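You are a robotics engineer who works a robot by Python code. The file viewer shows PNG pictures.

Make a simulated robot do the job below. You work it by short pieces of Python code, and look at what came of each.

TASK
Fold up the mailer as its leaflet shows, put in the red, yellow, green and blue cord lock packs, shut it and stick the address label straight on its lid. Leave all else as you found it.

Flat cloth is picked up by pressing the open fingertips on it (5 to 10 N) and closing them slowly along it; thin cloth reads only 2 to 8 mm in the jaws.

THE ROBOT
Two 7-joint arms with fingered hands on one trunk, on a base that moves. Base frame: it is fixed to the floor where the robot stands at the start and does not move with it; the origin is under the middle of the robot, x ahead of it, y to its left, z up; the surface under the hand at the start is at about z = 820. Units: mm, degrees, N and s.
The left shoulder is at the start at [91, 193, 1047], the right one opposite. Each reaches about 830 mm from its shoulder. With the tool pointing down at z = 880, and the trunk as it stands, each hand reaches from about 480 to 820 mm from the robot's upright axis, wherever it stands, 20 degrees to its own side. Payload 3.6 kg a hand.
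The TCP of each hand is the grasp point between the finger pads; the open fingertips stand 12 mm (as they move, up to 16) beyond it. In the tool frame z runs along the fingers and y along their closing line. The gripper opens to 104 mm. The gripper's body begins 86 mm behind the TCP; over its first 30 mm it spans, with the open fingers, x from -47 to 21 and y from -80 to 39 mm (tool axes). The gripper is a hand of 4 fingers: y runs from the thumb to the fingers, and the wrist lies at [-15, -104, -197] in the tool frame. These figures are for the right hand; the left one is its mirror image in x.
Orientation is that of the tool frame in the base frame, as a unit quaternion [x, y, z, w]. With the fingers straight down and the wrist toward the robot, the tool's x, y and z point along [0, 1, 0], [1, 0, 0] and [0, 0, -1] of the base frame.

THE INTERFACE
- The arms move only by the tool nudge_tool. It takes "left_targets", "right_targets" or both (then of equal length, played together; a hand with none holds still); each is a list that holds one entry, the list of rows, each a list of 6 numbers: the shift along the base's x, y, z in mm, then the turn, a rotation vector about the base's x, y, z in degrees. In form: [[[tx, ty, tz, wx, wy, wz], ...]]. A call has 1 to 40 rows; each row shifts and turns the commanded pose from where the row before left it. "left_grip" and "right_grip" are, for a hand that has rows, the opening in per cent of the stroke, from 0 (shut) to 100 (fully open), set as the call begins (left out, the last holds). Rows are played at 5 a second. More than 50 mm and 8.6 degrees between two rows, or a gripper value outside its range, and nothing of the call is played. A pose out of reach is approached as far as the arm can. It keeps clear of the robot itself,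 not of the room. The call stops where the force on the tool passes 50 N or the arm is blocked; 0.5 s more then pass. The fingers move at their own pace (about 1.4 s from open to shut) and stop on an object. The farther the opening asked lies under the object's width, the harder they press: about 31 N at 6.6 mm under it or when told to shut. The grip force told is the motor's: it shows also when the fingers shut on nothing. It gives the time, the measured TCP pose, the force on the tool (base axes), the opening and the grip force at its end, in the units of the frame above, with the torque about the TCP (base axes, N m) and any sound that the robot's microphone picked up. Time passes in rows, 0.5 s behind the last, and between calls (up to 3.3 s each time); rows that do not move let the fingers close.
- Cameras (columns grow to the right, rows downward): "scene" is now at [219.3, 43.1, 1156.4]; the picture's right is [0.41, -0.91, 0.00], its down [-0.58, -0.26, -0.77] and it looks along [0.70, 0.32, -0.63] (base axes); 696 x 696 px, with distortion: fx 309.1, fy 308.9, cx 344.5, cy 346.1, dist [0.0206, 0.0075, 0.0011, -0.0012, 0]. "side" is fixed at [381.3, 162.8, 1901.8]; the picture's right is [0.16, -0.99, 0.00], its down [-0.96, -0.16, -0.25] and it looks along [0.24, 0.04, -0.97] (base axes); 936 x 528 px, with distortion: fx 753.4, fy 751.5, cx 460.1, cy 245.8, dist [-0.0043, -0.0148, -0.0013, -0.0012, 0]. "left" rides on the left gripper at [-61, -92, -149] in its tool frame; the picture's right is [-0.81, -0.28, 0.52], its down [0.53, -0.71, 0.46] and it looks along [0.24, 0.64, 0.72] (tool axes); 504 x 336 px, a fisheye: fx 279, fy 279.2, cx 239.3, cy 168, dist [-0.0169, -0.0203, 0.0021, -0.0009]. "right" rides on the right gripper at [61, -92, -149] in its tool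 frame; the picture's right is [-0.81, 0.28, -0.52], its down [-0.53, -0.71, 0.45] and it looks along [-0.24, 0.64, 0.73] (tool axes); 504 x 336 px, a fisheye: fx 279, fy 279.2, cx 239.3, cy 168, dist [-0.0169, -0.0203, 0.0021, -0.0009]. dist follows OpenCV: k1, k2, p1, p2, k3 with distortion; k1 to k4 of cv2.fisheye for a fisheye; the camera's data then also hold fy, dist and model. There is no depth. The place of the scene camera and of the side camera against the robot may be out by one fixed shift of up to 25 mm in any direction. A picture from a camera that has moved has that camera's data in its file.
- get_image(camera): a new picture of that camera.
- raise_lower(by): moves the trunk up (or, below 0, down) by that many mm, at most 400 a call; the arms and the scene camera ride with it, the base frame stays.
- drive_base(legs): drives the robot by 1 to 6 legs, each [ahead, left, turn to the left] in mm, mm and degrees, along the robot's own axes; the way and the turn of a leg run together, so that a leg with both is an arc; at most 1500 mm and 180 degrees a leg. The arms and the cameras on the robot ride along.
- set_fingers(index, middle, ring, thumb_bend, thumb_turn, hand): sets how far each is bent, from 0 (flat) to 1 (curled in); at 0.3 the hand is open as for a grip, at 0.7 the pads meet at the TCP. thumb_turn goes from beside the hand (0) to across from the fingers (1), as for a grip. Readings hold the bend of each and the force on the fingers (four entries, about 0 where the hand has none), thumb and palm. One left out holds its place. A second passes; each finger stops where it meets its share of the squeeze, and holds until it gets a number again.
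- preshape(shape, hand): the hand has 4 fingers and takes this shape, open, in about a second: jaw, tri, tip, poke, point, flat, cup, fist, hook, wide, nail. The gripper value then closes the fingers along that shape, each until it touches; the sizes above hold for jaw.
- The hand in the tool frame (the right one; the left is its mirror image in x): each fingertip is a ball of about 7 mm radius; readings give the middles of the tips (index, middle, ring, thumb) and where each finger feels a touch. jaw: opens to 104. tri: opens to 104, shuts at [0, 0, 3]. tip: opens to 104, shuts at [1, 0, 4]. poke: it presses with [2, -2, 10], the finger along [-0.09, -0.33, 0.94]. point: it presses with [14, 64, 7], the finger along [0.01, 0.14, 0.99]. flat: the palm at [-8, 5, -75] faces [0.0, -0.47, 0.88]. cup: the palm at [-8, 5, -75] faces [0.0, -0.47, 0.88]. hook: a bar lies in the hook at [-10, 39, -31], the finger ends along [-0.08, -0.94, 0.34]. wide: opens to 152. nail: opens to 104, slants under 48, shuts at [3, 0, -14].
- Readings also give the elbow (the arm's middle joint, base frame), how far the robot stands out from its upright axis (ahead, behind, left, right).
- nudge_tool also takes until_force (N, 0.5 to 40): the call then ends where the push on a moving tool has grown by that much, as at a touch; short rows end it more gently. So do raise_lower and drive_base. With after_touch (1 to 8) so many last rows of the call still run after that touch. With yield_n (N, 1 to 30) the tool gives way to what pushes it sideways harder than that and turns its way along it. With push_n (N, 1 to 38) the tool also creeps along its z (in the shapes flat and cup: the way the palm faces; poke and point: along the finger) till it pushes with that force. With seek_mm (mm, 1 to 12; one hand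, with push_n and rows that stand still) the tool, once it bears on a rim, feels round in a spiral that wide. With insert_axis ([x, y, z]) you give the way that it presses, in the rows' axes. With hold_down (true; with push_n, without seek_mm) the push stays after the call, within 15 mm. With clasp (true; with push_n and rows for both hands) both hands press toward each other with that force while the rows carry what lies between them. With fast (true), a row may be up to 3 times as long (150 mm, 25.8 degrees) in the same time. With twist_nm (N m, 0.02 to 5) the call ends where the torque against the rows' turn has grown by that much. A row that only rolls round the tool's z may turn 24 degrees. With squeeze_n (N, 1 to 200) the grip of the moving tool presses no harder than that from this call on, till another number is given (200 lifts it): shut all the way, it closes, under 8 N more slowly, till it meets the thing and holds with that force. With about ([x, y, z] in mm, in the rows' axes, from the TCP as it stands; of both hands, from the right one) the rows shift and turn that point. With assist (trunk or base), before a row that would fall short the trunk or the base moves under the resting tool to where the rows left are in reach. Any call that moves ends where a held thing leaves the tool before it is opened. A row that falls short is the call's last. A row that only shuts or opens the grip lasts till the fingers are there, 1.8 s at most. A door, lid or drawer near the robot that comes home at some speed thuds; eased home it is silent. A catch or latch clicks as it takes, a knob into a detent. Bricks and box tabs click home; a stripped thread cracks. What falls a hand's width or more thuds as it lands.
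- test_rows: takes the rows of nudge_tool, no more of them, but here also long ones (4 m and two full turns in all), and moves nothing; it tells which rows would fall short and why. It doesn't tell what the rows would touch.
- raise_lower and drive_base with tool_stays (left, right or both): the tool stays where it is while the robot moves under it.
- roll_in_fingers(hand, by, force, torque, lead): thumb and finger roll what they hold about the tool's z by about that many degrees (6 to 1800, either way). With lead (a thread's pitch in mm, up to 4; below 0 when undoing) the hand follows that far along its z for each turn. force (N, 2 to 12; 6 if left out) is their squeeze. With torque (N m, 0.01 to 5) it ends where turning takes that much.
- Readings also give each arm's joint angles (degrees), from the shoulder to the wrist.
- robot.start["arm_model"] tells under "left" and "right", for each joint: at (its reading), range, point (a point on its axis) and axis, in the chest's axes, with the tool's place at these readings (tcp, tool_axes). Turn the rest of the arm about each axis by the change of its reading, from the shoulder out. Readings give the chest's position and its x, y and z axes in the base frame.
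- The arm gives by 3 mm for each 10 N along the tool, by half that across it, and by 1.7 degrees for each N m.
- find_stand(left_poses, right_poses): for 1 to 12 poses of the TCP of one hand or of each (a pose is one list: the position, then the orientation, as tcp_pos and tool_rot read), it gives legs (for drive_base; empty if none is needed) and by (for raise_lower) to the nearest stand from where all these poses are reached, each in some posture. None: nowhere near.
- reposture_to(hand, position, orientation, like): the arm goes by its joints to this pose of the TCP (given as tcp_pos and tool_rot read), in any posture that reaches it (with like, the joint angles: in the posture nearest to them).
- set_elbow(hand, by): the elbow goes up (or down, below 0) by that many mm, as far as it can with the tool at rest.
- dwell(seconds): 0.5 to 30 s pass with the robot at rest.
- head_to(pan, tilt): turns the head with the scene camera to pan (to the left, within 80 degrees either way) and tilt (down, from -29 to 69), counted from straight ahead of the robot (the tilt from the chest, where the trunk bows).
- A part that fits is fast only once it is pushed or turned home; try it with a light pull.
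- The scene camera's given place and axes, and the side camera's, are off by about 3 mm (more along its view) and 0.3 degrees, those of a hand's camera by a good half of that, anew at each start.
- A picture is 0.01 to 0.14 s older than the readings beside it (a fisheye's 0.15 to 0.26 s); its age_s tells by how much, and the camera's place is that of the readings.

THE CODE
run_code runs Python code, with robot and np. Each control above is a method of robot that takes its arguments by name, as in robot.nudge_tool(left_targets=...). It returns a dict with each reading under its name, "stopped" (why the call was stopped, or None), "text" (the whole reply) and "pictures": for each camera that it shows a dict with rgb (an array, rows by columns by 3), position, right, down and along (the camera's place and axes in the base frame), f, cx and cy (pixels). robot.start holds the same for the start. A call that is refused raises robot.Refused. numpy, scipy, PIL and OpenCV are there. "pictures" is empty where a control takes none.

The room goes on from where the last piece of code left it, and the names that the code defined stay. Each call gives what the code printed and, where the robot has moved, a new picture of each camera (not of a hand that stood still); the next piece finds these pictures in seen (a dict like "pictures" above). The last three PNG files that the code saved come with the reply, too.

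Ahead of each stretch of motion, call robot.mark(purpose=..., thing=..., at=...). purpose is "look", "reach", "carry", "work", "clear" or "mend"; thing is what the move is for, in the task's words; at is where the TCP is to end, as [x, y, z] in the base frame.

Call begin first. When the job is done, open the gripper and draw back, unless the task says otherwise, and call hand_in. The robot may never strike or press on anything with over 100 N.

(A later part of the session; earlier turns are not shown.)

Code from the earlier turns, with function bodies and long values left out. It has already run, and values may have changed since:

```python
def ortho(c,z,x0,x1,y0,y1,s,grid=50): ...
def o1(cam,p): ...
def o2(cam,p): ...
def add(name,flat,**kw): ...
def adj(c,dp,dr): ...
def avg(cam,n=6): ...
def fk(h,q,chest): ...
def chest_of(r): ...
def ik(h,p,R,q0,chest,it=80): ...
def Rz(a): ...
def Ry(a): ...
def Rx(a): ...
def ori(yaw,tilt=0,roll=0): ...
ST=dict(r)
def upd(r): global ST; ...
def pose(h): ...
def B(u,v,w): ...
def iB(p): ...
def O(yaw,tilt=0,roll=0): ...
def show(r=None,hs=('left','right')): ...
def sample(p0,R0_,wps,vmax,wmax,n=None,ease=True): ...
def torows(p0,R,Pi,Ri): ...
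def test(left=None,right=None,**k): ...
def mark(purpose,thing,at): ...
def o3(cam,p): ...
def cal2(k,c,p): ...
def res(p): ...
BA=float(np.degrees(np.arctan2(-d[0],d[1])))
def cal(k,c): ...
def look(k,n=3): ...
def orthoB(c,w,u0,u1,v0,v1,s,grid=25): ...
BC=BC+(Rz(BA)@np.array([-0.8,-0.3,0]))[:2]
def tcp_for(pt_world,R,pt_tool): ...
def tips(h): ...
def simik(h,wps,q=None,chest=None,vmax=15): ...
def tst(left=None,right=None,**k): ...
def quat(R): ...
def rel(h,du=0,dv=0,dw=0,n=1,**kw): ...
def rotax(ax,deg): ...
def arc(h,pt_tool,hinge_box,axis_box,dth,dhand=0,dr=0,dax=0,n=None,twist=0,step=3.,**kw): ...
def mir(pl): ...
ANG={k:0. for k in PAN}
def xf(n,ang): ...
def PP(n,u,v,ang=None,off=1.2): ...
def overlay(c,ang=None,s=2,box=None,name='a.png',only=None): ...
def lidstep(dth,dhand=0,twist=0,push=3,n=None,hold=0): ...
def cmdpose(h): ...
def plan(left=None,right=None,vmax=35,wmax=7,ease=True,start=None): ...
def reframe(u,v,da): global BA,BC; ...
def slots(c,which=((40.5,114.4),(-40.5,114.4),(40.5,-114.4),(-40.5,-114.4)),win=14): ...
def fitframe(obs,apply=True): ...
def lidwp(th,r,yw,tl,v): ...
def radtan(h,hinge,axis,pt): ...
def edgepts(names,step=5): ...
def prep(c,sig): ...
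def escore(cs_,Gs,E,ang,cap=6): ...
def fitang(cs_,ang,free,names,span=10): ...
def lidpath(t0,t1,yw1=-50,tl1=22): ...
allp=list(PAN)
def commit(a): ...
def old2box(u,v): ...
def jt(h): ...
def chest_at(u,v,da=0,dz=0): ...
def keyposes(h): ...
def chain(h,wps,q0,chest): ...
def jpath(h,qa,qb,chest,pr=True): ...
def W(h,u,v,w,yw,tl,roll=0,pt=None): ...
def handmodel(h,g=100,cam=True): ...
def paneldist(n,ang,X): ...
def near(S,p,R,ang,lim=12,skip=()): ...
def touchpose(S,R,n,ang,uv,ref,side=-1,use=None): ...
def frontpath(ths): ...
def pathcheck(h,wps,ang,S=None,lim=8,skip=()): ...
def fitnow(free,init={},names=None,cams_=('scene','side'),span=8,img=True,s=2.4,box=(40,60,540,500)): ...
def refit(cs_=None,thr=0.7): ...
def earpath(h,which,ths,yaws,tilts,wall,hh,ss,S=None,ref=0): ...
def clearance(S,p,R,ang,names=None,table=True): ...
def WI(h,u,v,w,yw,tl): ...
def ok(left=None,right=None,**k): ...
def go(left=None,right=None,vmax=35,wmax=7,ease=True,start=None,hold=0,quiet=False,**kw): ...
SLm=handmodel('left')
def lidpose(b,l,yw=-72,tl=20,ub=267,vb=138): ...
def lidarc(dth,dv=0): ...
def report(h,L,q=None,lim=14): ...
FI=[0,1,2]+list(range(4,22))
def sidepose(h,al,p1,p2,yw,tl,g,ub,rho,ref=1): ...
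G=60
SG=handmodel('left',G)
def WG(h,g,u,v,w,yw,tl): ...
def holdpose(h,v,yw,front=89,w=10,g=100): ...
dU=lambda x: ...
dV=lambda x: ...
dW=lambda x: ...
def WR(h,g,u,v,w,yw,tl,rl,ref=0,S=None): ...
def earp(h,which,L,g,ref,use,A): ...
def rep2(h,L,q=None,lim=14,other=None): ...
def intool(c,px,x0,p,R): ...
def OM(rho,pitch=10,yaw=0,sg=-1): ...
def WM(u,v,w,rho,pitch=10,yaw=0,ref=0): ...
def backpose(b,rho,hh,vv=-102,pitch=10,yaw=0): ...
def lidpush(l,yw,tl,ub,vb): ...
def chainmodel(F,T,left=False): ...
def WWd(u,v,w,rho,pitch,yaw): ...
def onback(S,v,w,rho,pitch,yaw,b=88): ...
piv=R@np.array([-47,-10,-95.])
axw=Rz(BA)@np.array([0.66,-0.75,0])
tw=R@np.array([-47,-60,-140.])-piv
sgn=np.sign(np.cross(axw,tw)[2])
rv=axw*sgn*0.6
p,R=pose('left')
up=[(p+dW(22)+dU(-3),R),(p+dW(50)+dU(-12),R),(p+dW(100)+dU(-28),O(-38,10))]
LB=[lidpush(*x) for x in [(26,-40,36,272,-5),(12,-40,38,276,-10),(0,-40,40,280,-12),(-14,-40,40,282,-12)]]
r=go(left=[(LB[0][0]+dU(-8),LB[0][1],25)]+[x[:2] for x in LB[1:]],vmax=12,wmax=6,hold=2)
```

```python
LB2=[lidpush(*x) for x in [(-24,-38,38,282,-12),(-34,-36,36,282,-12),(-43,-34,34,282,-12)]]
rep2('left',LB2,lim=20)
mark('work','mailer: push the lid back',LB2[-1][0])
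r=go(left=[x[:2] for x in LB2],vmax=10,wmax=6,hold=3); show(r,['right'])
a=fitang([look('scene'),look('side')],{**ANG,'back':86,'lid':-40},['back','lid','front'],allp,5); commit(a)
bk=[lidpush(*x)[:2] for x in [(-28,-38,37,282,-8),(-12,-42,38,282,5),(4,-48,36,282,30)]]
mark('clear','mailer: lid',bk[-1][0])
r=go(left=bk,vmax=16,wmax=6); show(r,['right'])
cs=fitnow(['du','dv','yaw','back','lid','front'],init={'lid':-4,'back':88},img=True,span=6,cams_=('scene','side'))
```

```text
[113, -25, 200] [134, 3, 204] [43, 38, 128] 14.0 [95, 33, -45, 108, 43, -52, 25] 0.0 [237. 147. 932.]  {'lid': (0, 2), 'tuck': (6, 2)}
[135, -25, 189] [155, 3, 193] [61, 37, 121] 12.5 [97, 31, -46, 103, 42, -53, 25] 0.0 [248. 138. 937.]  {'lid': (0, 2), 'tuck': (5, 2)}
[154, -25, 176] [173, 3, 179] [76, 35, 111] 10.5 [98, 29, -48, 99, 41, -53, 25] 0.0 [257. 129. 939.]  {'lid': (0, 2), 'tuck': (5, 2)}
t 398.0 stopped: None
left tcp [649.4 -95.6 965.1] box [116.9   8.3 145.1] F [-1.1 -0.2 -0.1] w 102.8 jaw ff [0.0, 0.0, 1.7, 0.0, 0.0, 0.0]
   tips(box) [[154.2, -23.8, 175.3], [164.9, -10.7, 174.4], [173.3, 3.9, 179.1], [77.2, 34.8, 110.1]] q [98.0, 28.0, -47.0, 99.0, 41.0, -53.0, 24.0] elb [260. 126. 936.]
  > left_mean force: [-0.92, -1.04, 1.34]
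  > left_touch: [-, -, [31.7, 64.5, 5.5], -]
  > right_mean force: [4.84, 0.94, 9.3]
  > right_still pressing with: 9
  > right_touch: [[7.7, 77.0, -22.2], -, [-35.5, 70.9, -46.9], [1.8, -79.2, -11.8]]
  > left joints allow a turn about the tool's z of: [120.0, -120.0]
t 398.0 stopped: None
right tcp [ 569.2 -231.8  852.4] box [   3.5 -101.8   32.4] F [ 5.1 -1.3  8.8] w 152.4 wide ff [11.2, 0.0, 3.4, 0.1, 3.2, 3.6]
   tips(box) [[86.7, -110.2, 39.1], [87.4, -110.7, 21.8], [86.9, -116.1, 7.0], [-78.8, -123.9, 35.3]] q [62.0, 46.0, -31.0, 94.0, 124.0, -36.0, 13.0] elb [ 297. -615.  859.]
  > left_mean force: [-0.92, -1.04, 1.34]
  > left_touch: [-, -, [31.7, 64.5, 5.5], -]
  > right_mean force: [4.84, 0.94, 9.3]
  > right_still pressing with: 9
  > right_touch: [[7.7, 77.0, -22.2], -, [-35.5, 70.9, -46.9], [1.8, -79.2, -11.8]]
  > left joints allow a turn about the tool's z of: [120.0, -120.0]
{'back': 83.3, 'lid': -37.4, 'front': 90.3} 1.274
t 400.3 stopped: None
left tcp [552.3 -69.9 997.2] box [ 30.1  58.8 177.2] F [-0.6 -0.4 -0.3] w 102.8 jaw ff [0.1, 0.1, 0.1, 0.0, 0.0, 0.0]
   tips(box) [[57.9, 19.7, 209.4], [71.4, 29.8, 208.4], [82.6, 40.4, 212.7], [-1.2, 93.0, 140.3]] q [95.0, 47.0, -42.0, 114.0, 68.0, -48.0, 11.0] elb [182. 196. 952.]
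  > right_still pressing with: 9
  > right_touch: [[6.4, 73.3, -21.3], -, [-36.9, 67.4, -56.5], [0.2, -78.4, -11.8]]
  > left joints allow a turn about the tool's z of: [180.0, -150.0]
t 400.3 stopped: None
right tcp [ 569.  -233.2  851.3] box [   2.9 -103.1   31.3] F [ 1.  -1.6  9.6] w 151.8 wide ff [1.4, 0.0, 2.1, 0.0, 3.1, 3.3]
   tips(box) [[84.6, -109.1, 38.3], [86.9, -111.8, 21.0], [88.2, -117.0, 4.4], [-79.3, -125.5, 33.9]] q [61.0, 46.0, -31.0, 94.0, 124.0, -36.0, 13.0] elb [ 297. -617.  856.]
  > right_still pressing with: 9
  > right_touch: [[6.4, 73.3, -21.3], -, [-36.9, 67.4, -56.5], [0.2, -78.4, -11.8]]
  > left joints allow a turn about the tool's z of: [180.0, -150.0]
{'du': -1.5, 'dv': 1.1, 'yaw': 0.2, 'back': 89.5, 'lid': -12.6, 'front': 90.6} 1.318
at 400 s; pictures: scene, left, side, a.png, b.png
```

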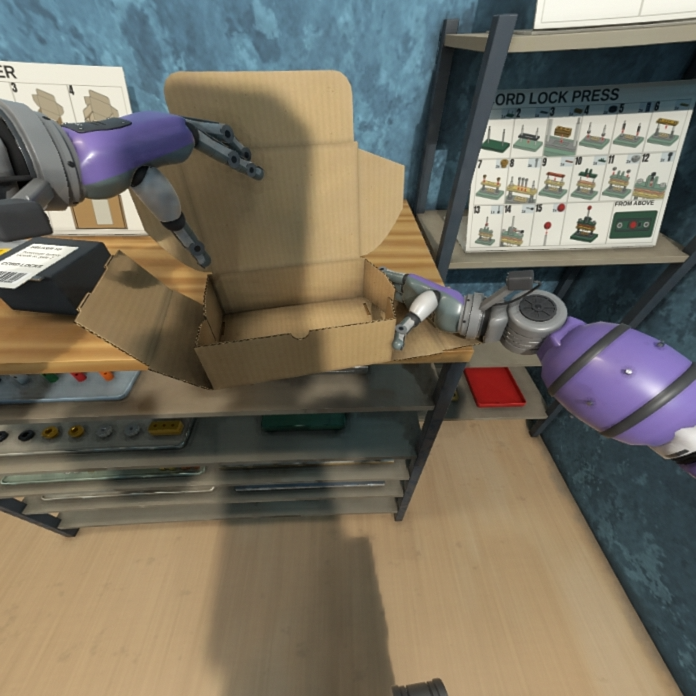

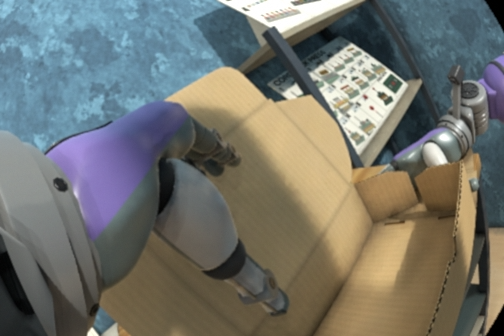

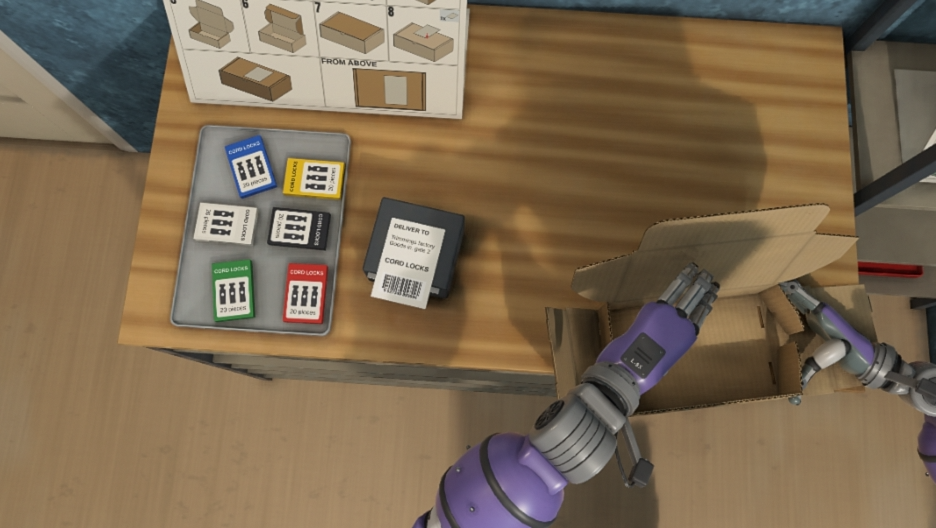

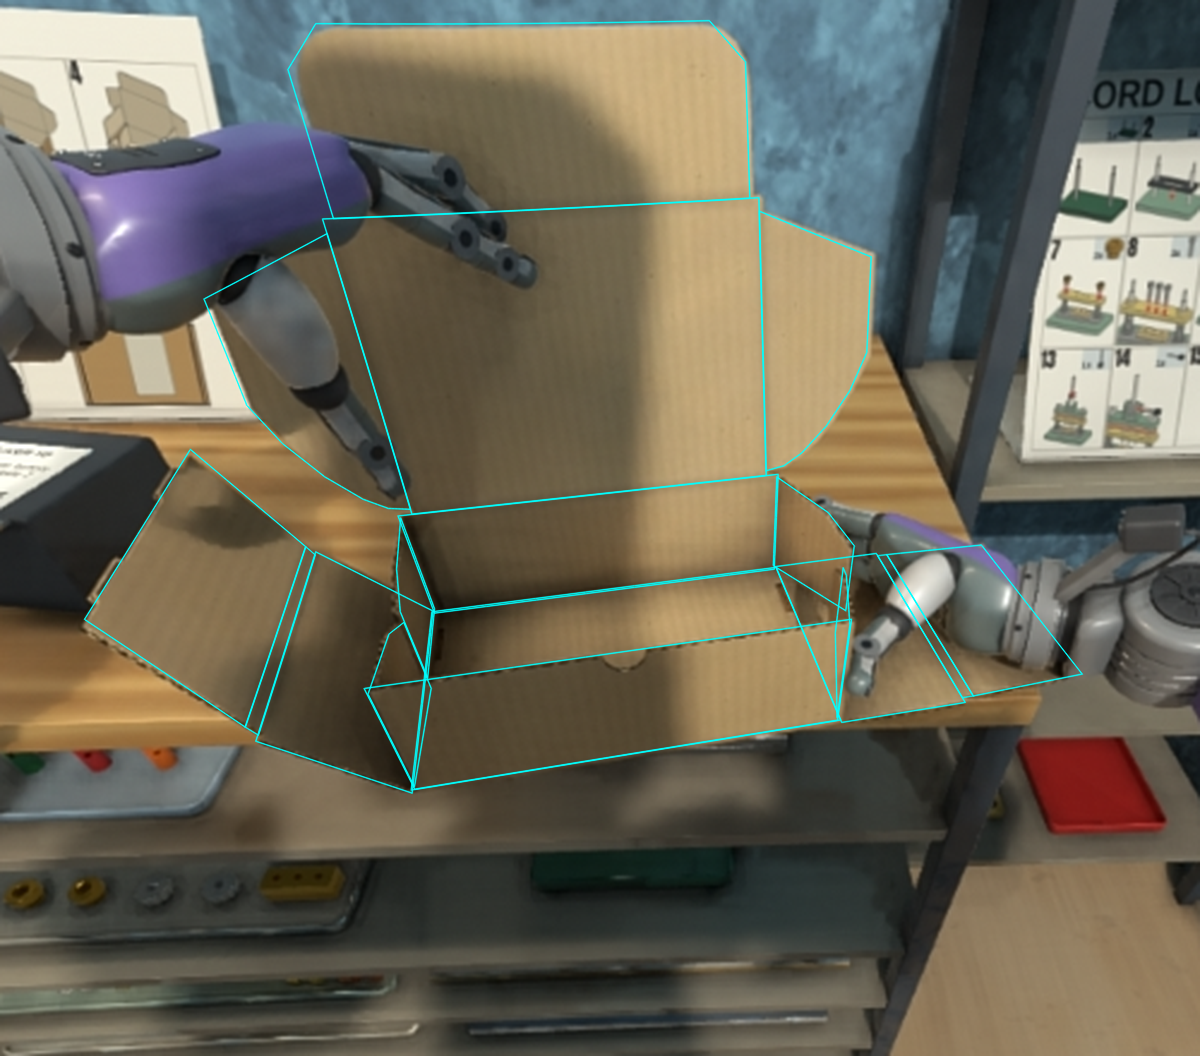

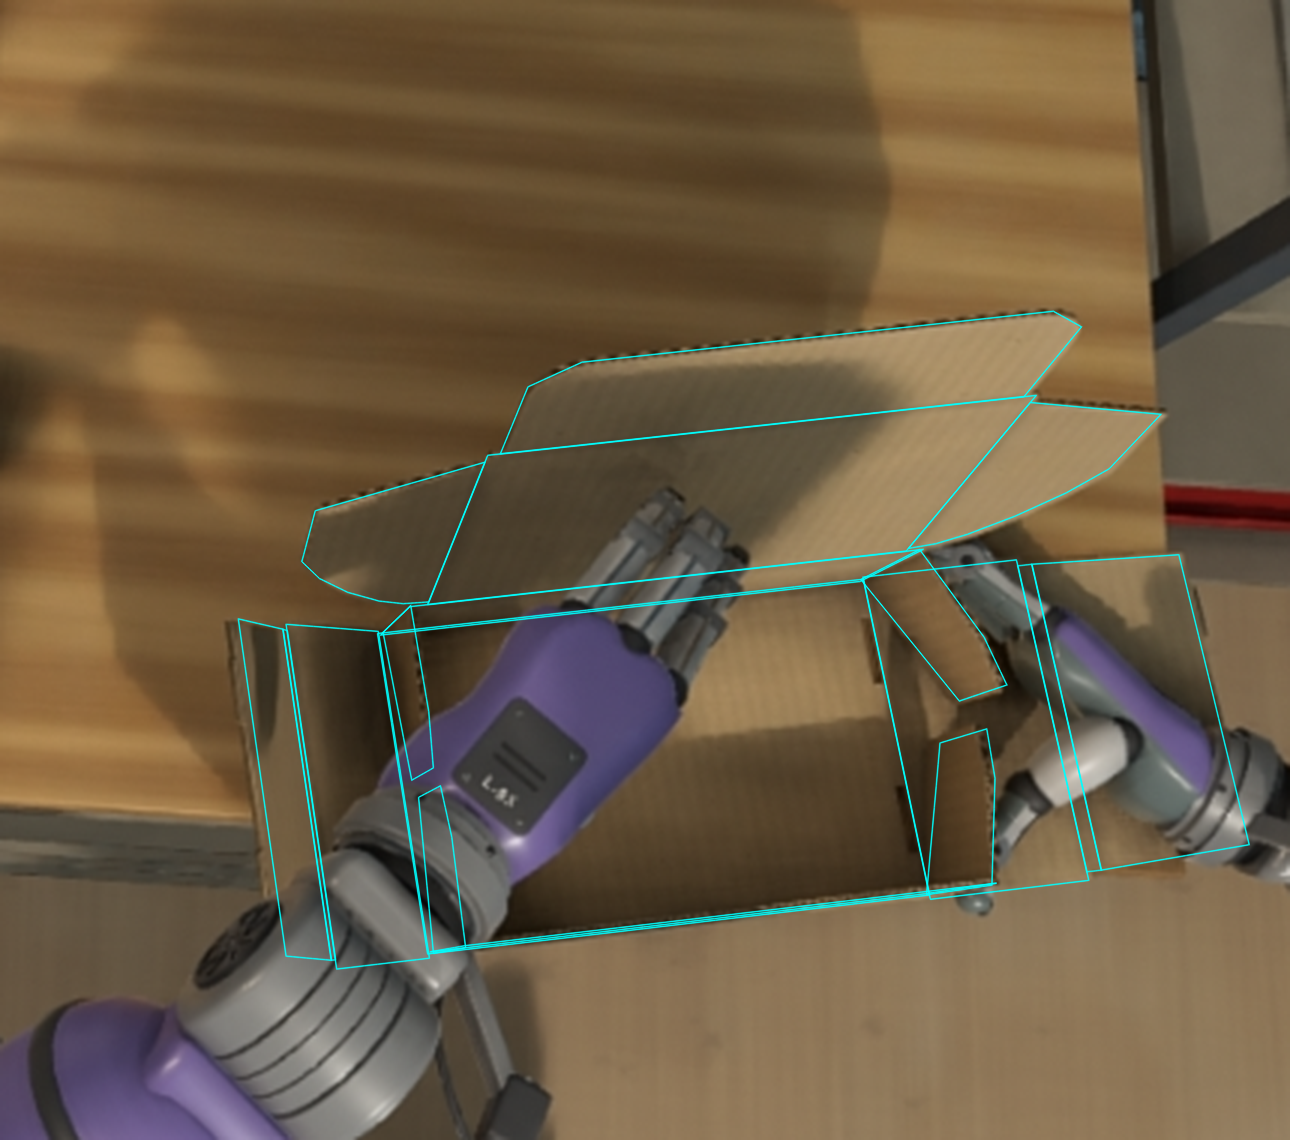

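```python
cs=[look('scene'),look('side')]; refit(cs); print(BC,BA)
a=fitang(cs,ANG,['oL','sL','lid','back','front'],allp,3); commit(a)
def sidepose(h,al,p1,p2,yw,tl,g,ub,rho,ref=1):
    sg=1 if h=='left' else -1; K='L' if sg>0 else 'R'; S=handmodel(h,g); a={**ANG,'o'+K:al,'s'+K:p1,'i'+K:p2}
    R=O(-sg*yw,tl); p,d=touchpose(S,R,'i'+K,a,(ub,sg*(203+rho)),ref,use=FI); return p,R,a,d,S
P1=[sidepose('left',*x) for x in [(45,17,0,70,46,G,2,56),(60,18,0,71,44,G,3,56),(75,18,0,72,42,G,4,56),(89,20,0,74,38,G,5,56),(90,40,0,76,32,G,6,56),(90,60,0,78,26,G,6,56)]]
t0=iB(P1[0][0]+P1[0][1]@SG[1,:3]); print(t0)
app=[WG('left',G,30,120,212,-58,28),WG('left',G,8,205,190,-66,32),WG('left',G,2,t0[1]+22,t0[2]+35,-70,42),WG('left',G,2,t0[1]+12,t0[2]+2,-70,46)]
pathcheck('left',app,ANG,SG,lim=20); pathcheck('left',app[:1],ANG,SLm,lim=20)
q,e,elb=simik('left',app); print(q,e)
q=report('left',P1,q)
tst(left=app+[x[:2] for x in P1])
```

```text
shift [ 0.92 -1.96] turn -0.11 res 0.7
[ 538.48 -135.6 ] 15.470433317306926
{'oL': 43.8, 'sL': 19.1, 'lid': -12.1, 'back': 89.3, 'front': 89.7} 1.271
[  2.   215.97 104.11]
left near: {'iL': (11, 4, 0.96)}
left near: {'lid': (19, 2, 0.0)}
[ 59.  42.   7.  88. 116. -80. -61.] 0.0
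(45, 17, 0) [-15, 211, 104] [2, 216, 104] [-27, 264, 50] 14.5 [59, 41, 7, 90, 115, -79, -60] 0.0 [101. 168. 847.] {'iL': (0, 5)}
(60, 18, 0) [-14, 179, 127] [3, 183, 126] [-26, 233, 74] 12.5 [63, 40, 3, 95, 111, -78, -53] 0.0 [116. 168. 853.] {'iL': (0, 0)}
(75, 18, 0) [-13, 144, 139] [4, 148, 139] [-25, 201, 88] 12.0 [66, 40, -2, 99, 108, -75, -47] 0.0 [132. 167. 858.] {'iL': (0, 0)}
(89, 20, 0) [-12, 108, 141] [5, 111, 141] [-23, 168, 95] 11.5 [72, 39, -9, 100, 105, -74, -43] 0.0 [153. 168. 871.] {'iL': (0, 0)}
(90, 40, 0) [-11, 84, 133] [6, 87, 132] [-21, 149, 93] 10.0 [78, 39, -17, 99, 102, -75, -39] 0.0 [172. 169. 888.] {'iL': (0, 0)}
(90, 60, 0) [-11, 67, 117] [6, 69, 117] [-19, 136, 85] 9.0 [84, 39, -24, 98, 100, -76, -38] 0.0 [187. 170. 903.] {'oL': (10, 3), 'sL': (10, 3), 'iL': (0, 0)}
17 ['every row is in reach']
at 400 s; pictures: scene, side
```

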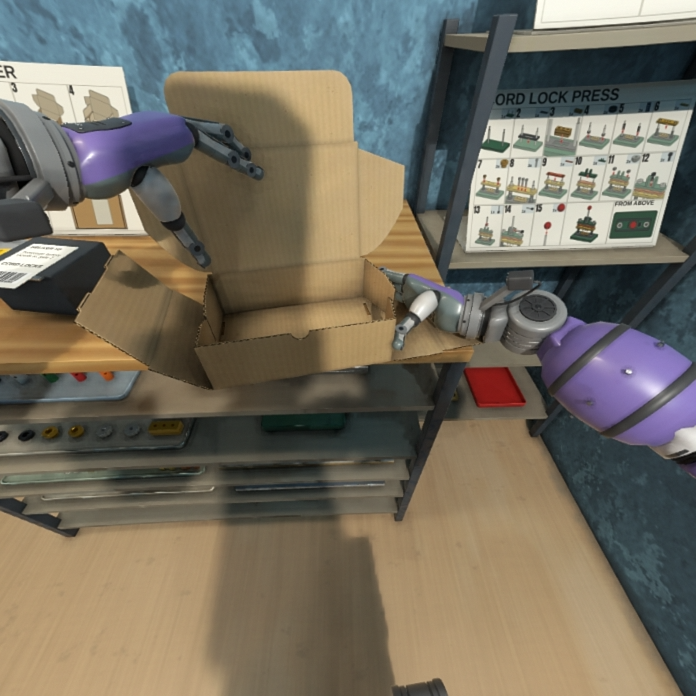

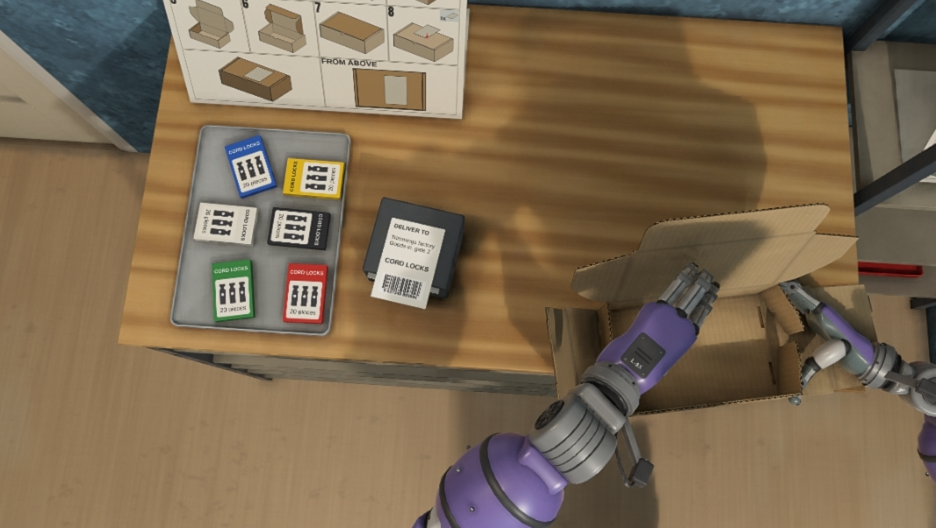

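```python
mark('reach','mailer: left side wall',app[-1][0])
go(left=app,vmax=32,left_grip=G,quiet=True)
mark('work','mailer: fold the left side wall up and roll its flap over',P1[-1][0])
r=go(left=[x[:2] for x in P1],vmax=11,wmax=3,hold=1); show(r,['right'])
cs=fitnow(['oL','sL','iL','back','front'],init={'oL':90,'sL':48,'iL':12,'eFL':90,'eBL':90},img=True,span=6,cams_=('scene','side','left'))
```

```text
t 407.4 stopped: None
left tcp [497.5 -41.2 924.1] box [-14.3 101.9 104.1] F [1.  1.7 1.8] w 62.7 jaw ff [1.5, 0.1, 0.0, 0.1, 0.0, 0.1]
   tips(box) [[-13.2, 65.0, 116.9], [3.4, 69.3, 117.3], [19.5, 74.0, 120.9], [-21.4, 135.2, 84.4]] q [91.0, 48.0, -39.0, 98.0, 109.0, -65.0, -40.0] elb [173. 200. 943.]
  > left_touch: [[-10.8, 40.5, 12.2], -, -, -]
  > right_still pressing with: 9
  > right_touch: [[7.0, 74.6, -22.1], -, [-37.0, 67.6, -57.6], [-0.9, -78.8, -12.0]]
  > left joints allow a turn about the tool's z of: [140.0, -190.0]
t 407.4 stopped: None
right tcp [ 568.6 -233.2  851.2] box [   3.  -102.1   31.2] F [ 1.4 -1.5  9.3] w 151.7 wide ff [1.5, 0.0, 2.0, 0.0, 3.0, 3.4]
   tips(box) [[85.9, -109.6, 38.2], [87.0, -110.7, 21.0], [87.0, -117.2, 6.2], [-79.2, -124.6, 33.7]] q [61.0, 46.0, -31.0, 94.0, 124.0, -36.0, 13.0] elb [ 296. -616.  858.]
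  > left_touch: [[-10.8, 40.5, 12.2], -, -, -]
  > right_still pressing with: 9
  > right_touch: [[7.0, 74.6, -22.1], -, [-37.0, 67.6, -57.6], [-0.9, -78.8, -12.0]]
  > left joints allow a turn about the tool's z of: [140.0, -190.0]
{'oL': 88.4, 'sL': 36.0, 'iL': 29.8, 'back': 87.6, 'front': 90.3} 1.715
at 407 s; pictures: scene, left, side, a.png, b.png, c.png
```

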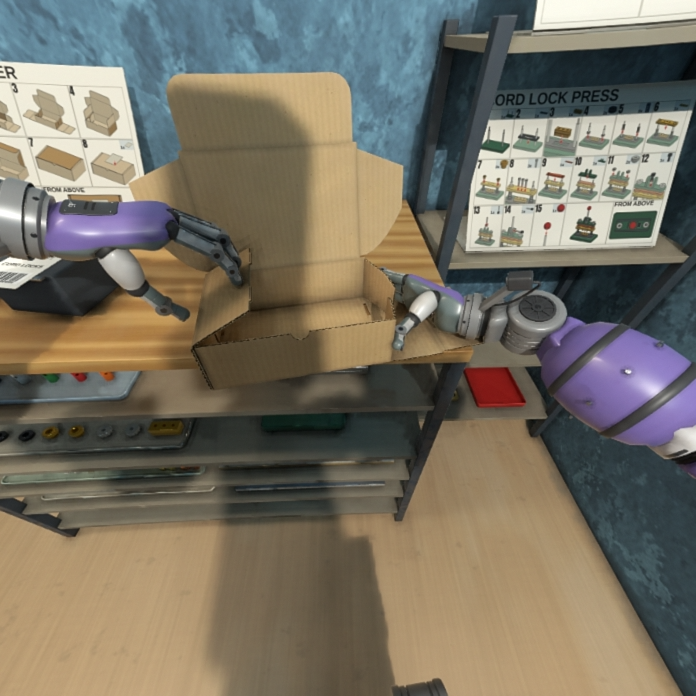

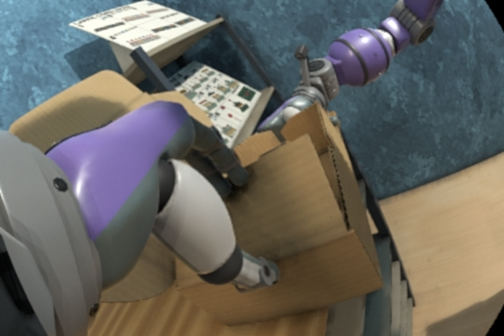

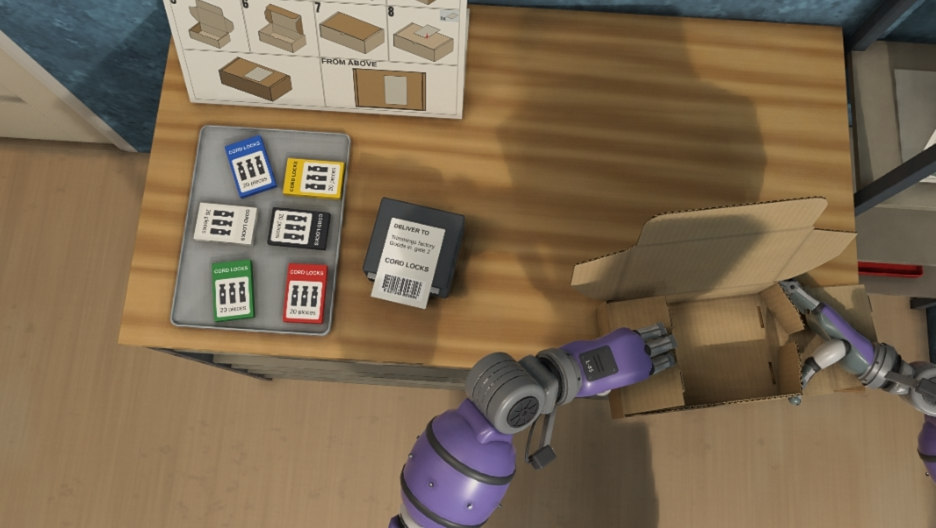

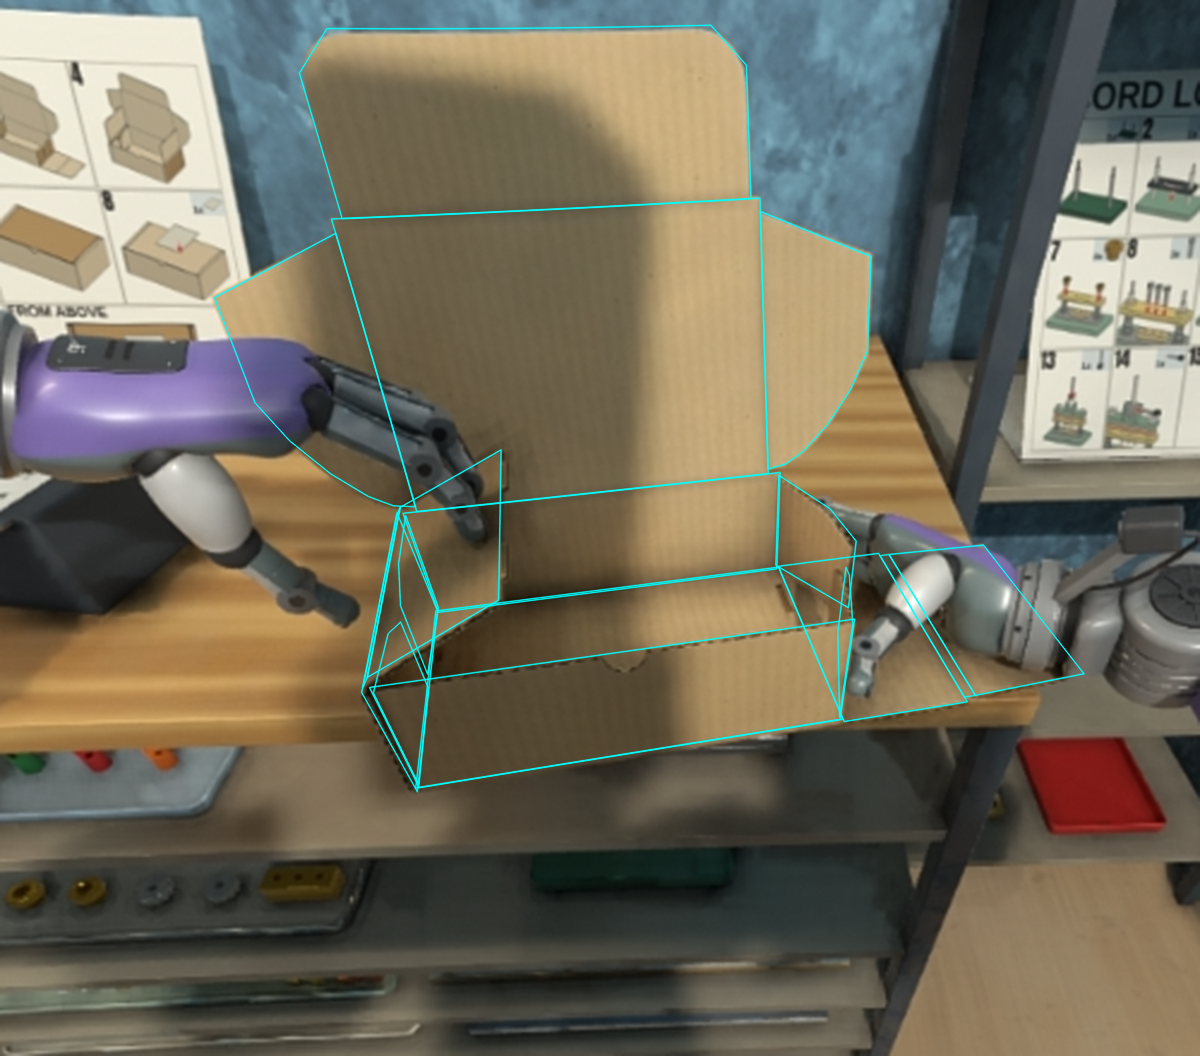

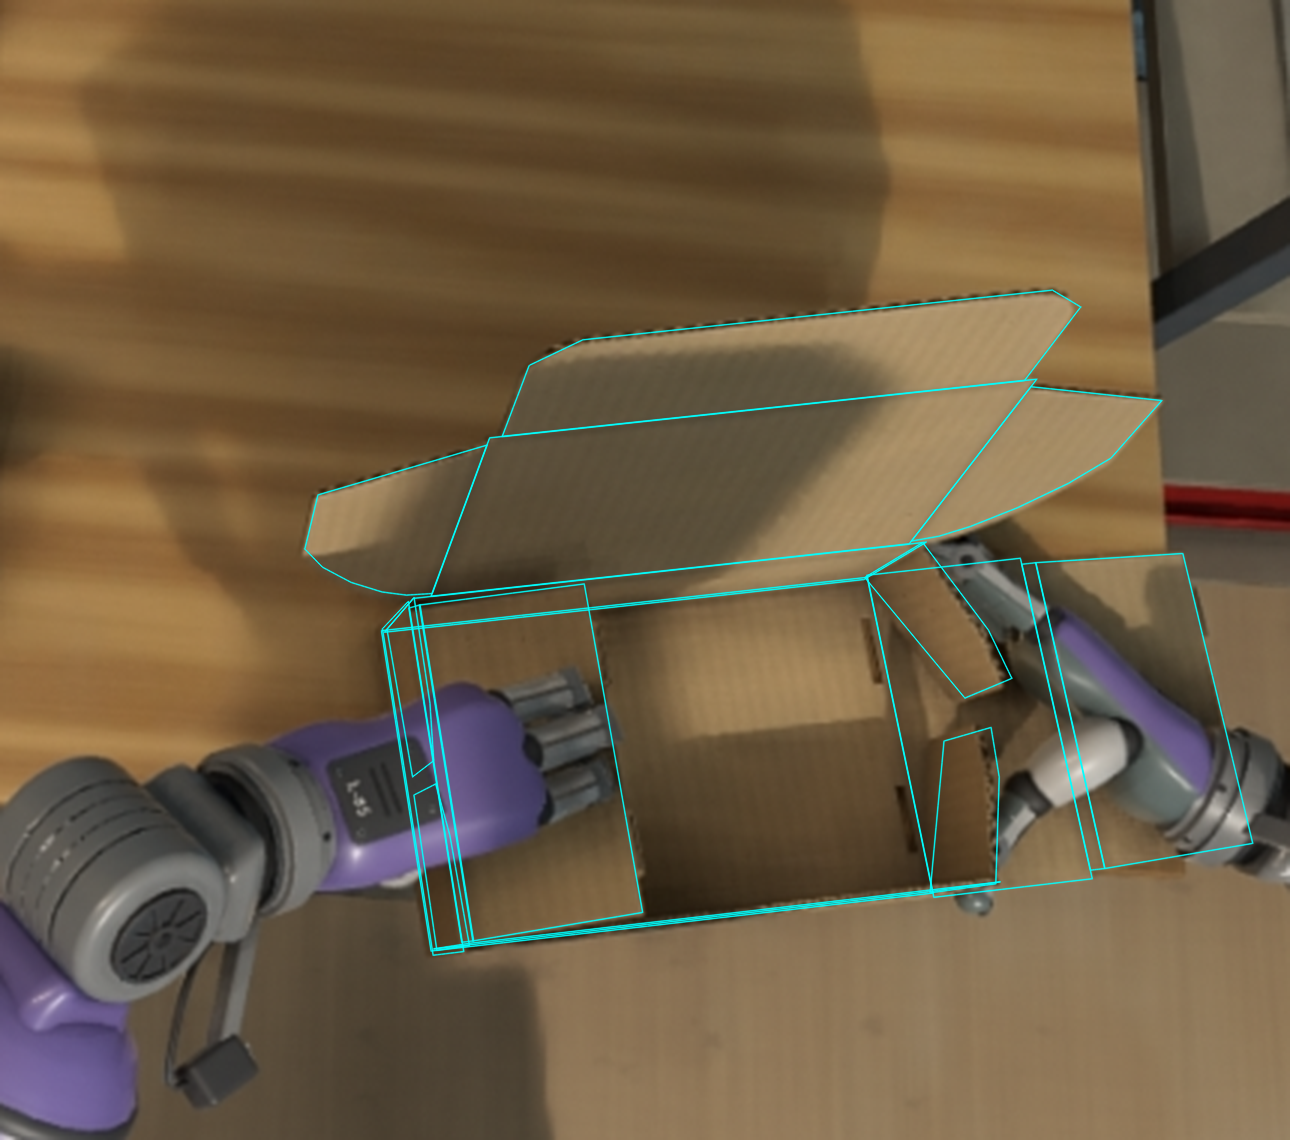

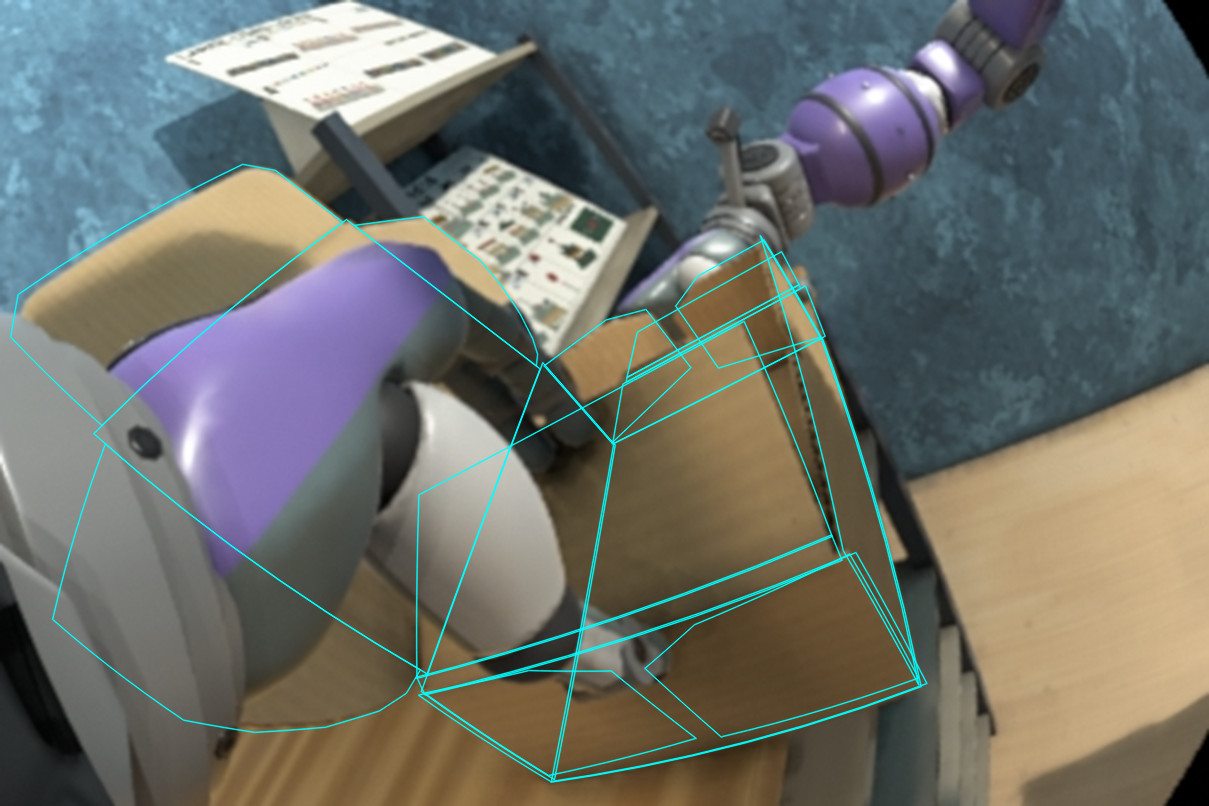

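```python
def rollpose(h,phi,g,rho=55,u=4,al=90):
    yw=np.interp(phi,[60,90,120],[78,85,89]); tl=np.interp(phi,[60,90,120,150,180],[26,15,6,0,-2])
    return sidepose(h,al,phi*0.52,phi*0.48,yw,tl,g,u,rho)
for g in (60,48,36,24,12):
    for phi in (90,100,110,120,130,140,150,160,170,180):
        p,R,a,d,S=rollpose('left',phi,g); T=iB(p+S[:4,:3]@R.T)
        off=T[3,1]-127.7
        if -8<off<14: print(g,phi,T[1].round(1),T[3].round(1),round(off,1))
```

```text
60 90 [ 4.  59.4 90.5] [-13.5 133.6  72.2] 5.9
60 100 [ 4.  58.4 80.3] [-11.9 133.8  66. ] 6.1
60 110 [ 4.  59.2 70.2] [-10.1 135.6  59.9] 7.9
60 120 [ 4.  61.7 60.4] [ -8.3 138.8  54.1] 11.1
48 90 [ 4.  59.4 90.5] [-12.5 121.5  75.3] -6.2
48 100 [ 4.  58.4 80.3] [-11.1 121.6  68.4] -6.1
48 110 [ 4.  59.2 70.2] [ -9.6 123.2  61.7] -4.5
48 120 [ 4.  61.7 60.4] [ -8.1 126.3  55.2] -1.4
48 130 [ 4.  65.8 51.1] [ -8.1 130.6  48.3] 2.9
48 140 [ 4.  71.3 42.8] [ -8.1 136.2  42.2] 8.5
36 140 [ 4.  71.3 42.8] [ -7.9 123.7  42.4] -4.0
36 150 [ 4.  78.2 35.5] [ -7.9 130.6  37. ] 2.9
36 160 [ 4.  86.2 29.6] [ -7.9 138.5  31.7] 10.8
24 160 [ 4.  86.2 29.6] [ -7.7 126.   31.4] -1.7
24 170 [ 4.  95.1 25.1] [ -7.7 134.9  27.4] 7.2
12 170 [ 4.  95.1 25.1] [ -7.5 122.4  26.9] -5.3
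12 180 [  4.  104.5  22.3] [ -7.5 131.8  24.4] 4.1
at 407 s; pictures: none, as the robot has not moved
```

```python
import inspect
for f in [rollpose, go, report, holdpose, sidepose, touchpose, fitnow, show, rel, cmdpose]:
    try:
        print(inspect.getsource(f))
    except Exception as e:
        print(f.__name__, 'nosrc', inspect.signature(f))
print(BC,BA,ANG)
print(ST.keys())
```

```text
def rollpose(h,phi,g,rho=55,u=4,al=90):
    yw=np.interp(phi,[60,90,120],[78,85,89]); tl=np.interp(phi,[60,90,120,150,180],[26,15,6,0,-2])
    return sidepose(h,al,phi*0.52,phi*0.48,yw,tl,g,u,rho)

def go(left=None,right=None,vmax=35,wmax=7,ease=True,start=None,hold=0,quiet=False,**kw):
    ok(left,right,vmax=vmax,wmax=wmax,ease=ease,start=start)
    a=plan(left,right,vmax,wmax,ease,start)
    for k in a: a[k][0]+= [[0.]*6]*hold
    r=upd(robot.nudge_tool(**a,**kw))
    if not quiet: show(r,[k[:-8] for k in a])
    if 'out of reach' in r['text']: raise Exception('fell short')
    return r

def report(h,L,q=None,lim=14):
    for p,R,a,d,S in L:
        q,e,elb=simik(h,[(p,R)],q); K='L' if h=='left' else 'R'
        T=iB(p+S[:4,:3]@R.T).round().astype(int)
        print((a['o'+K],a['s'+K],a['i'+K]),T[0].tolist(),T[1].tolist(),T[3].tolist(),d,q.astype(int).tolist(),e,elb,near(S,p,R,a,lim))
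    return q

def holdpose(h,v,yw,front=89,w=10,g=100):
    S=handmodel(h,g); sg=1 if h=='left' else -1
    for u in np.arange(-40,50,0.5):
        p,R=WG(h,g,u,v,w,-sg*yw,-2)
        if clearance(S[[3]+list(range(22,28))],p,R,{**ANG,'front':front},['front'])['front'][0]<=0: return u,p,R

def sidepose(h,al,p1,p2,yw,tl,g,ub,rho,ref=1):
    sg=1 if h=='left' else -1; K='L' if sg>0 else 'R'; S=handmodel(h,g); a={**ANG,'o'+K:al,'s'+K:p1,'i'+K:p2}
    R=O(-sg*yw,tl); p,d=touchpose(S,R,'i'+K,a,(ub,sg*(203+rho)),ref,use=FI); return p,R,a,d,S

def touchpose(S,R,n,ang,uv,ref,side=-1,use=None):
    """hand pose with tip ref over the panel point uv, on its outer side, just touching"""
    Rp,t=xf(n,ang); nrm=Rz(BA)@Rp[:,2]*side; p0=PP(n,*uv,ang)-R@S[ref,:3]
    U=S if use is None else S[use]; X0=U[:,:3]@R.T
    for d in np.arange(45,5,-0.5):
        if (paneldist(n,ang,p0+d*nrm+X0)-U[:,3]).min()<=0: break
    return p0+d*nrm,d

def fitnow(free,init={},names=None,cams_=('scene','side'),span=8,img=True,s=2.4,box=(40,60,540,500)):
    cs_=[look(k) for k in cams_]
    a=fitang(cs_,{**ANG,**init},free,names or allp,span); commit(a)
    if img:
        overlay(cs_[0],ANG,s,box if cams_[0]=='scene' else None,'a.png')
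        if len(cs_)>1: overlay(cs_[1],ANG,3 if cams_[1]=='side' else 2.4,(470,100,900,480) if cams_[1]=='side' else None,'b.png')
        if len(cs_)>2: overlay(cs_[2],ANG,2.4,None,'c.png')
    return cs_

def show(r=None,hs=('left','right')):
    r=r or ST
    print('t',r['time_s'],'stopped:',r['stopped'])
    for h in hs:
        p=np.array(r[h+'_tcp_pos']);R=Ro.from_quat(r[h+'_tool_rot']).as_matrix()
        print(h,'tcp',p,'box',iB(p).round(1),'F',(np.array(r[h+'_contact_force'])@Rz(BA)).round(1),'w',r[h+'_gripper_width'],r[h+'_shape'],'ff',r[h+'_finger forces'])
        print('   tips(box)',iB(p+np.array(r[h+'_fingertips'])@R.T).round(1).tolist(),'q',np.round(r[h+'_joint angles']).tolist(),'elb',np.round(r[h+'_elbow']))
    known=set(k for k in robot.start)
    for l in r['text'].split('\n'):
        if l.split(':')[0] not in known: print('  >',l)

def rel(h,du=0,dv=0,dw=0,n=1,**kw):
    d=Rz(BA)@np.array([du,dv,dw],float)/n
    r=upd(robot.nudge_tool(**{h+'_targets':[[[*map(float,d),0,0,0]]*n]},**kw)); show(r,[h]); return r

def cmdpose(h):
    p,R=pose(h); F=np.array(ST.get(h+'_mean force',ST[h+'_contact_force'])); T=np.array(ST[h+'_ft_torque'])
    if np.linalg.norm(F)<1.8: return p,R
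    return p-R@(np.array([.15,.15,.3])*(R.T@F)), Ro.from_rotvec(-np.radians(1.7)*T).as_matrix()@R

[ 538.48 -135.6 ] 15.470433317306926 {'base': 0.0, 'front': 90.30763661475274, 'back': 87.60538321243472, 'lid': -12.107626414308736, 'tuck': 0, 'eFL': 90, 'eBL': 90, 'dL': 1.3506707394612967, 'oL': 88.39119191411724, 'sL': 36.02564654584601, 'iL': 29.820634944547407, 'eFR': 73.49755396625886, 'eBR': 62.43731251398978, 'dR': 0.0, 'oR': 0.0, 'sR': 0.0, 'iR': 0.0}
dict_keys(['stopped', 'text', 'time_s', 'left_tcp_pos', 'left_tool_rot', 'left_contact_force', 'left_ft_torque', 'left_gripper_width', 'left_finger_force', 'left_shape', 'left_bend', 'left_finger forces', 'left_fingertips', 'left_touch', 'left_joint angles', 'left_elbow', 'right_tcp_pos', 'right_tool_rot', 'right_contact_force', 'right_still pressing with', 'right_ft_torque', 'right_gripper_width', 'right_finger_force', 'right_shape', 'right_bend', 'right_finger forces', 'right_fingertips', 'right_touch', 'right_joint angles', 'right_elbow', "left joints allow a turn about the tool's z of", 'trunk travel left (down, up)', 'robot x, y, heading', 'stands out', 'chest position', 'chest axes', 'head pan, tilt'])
at 407 s; pictures: none, as the robot has not moved
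```

```python
show()
cs=fitnow([],cams_=('scene','side','left'))
L=[rollpose('left',phi,g) for phi,g in [(75,60),(90,60),(105,60)]]
q=report('left',L)
L2=[rollpose('left',phi,g) for phi,g in [(105,48),(120,48),(138,48)]]
q=report('left',L2,q)
L3=[rollpose('left',phi,g) for phi,g in [(145,36),(155,36)]]
q=report('left',L3,q)
L4=[rollpose('left',phi,g) for phi,g in [(163,24),(170,24),(180,12)]]
q=report('left',L4,q)
```

```text
t 407.4 stopped: None
left tcp [497.5 -41.2 924.1] box [-14.3 101.9 104.1] F [1.  1.7 1.8] w 62.7 jaw ff [1.5, 0.1, 0.0, 0.1, 0.0, 0.1]
   tips(box) [[-13.2, 65.0, 116.9], [3.4, 69.3, 117.3], [19.5, 74.0, 120.9], [-21.4, 135.2, 84.4]] q [91.0, 48.0, -39.0, 98.0, 109.0, -65.0, -40.0] elb [173. 200. 943.]
right tcp [ 568.6 -233.2  851.2] box [   3.  -102.1   31.2] F [ 1.4 -1.5  9.3] w 151.7 wide ff [1.5, 0.0, 2.0, 0.0, 3.0, 3.4]
   tips(box) [[85.9, -109.6, 38.2], [87.0, -110.7, 21.0], [87.0, -117.2, 6.2], [-79.2, -124.6, 33.7]] q [61.0, 46.0, -31.0, 94.0, 124.0, -36.0, 13.0] elb [ 296. -616.  858.]
  > left_touch: [[-10.8, 40.5, 12.2], -, -, -]
  > right_still pressing with: 9
  > right_touch: [[7.0, 74.6, -22.1], -, [-37.0, 67.6, -57.6], [-0.9, -78.8, -12.0]]
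  > left joints allow a turn about the tool's z of: [140.0, -190.0]
Traceback (most recent call last):
  File "code115", line 3, in <module>
    cs=fitnow([],cams_=('scene','side','left'))
  File "code62", line 10, in fitnow
    a=fitang(cs_,{**ANG,**init},free,names or allp,span); commit(a)
  File "code47", line 37, in fitang
    o=minimize(lambda x:-escore(cs_,Gs,E,{**ang,**dict(zip(free,x))},cap),[ang[k] for k in free],method='Nelder-Mead',options=dict(initial_simplex=np.array([ang[k] for k in free])+np.r_[np.zeros((1,len(free))),np.eye(len(free))*1.5],xatol=0.1,fatol=1e-4,maxfev=300))
ValueError: zero-size array to reduction operation maximum which has no identity
at 407 s; pictures: none, as the robot has not moved
```

```python
cs=fitnow(['sL','iL'],cams_=('scene','side','left'))
print(ANG)
L=[rollpose('left',phi,g) for phi,g in [(75,60),(90,60),(105,60)]]
q=report('left',L)
L2=[rollpose('left',phi,g) for phi,g in [(105,48),(120,48),(138,48)]]
q=report('left',L2,q)
L3=[rollpose('left',phi,g) for phi,g in [(145,36),(155,36)]]
q=report('left',L3,q)
L4=[rollpose('left',phi,g) for phi,g in [(163,24),(170,24),(180,12)]]
q=report('left',L4,q)
```

```text
{'sL': 35.2, 'iL': 30.9} 1.711
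{'base': 0.0, 'front': 90.30763661475274, 'back': 87.60538321243472, 'lid': -12.107626414308736, 'tuck': 0, 'eFL': 90, 'eBL': 90, 'dL': 1.3506707394612967, 'oL': 88.39119191411724, 'sL': 35.22829551633076, 'iL': 30.883165626038306, 'eFR': 73.49755396625886, 'eBR': 62.43731251398978, 'dR': 0.0, 'oR': 0.0, 'sR': 0.0, 'iR': 0.0}
(90, 39.0, 36.0) [-13, 62, 106] [4, 64, 105] [-18, 135, 80] 8.0 [94, 45, -41, 95, 106, -72, -41] 0.0 [191. 189. 947.] {'eFL': (13, 3), 'oL': (7, 3), 'sL': (8, 3), 'iL': (0, 1)}
(90, 46.800000000000004, 43.199999999999996) [-13, 59, 91] [4, 59, 90] [-14, 134, 72] 8.0 [98, 42, -45, 92, 104, -77, -42] 0.0 [209. 181. 955.] {'eFL': (10, 3), 'oL': (6, 3), 'sL': (8, 3), 'iL': (0, 1)}
(90, 54.6, 50.4) [-13, 59, 76] [4, 59, 75] [-11, 135, 63] 8.0 [101, 41, -49, 90, 103, -79, -43] 0.0 [218. 177. 963.] {'eFL': (8, 3), 'oL': (7, 3), 'sL': (10, 22), 'iL': (0, 1)}
(90, 54.6, 50.4) [-13, 58, 76] [4, 59, 75] [-10, 122, 65] 8.0 [101, 40, -50, 90, 103, -78, -43] 0.0 [221. 175. 965.] {'eFL': (-2, 3), 'eBL': (10, 3), 'oL': (-5, 3), 'sL': (-1, 22), 'iL': (0, 1)}
(90, 62.400000000000006, 57.599999999999994) [-13, 62, 61] [4, 62, 60] [-8, 126, 55] 8.0 [104, 39, -54, 88, 102, -80, -44] 0.0 [229. 172. 973.] {'eFL': (0, 3), 'eBL': (9, 3), 'oL': (-1, 3), 'sL': (4, 23), 'iL': (0, 1)}
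(90, 71.76, 66.24) [-13, 70, 45] [4, 70, 44] [-8, 135, 43] 8.0 [105, 40, -57, 88, 101, -80, -44] 0.0 [228. 174. 977.] {'eFL': (9, 3), 'oL': (7, 3), 'iL': (0, 1)}
(90, 75.4, 69.6) [-13, 75, 39] [4, 75, 39] [-8, 127, 40] 8.0 [106, 40, -59, 88, 100, -80, -44] 0.0 [230. 172. 979.] {'eFL': (1, 3), 'eBL': (9, 3), 'oL': (-1, 3), 'sL': (10, 24), 'iL': (0, 1)}
(90, 80.60000000000001, 74.39999999999999) [-13, 82, 33] [4, 82, 32] [-8, 134, 34] 8.0 [106, 40, -60, 88, 100, -80, -44] 0.0 [228. 175. 981.] {'eFL': (8, 3), 'eBL': (13, 3), 'oL': (7, 3), 'iL': (0, 1)}
(90, 84.76, 78.24) [-13, 89, 28] [4, 89, 28] [-8, 129, 30] 8.0 [106, 40, -61, 88, 100, -80, -44] 0.0 [228. 175. 981.] {'eFL': (2, 3), 'eBL': (9, 3), 'oL': (1, 3), 'iL': (0, 1)}
(90, 88.4, 81.6) [-13, 95, 25] [4, 95, 25] [-8, 135, 27] 8.0 [106, 41, -61, 88, 100, -80, -45] 0.0 [226. 177. 982.] {'eFL': (9, 3), 'eBL': (13, 3), 'oL': (7, 3), 'iL': (0, 1)}
(90, 93.60000000000001, 86.39999999999999) [-13, 104, 22] [4, 105, 22] [-7, 132, 24] 8.0 [107, 41, -62, 88, 100, -80, -45] 0.0 [225. 178. 983.] {'base': (13, 1), 'eFL': (5, 0), 'eBL': (5, 1), 'oL': (4, 3), 'iL': (0, 1)}
at 407 s; pictures: a.png, b.png, c.png
```

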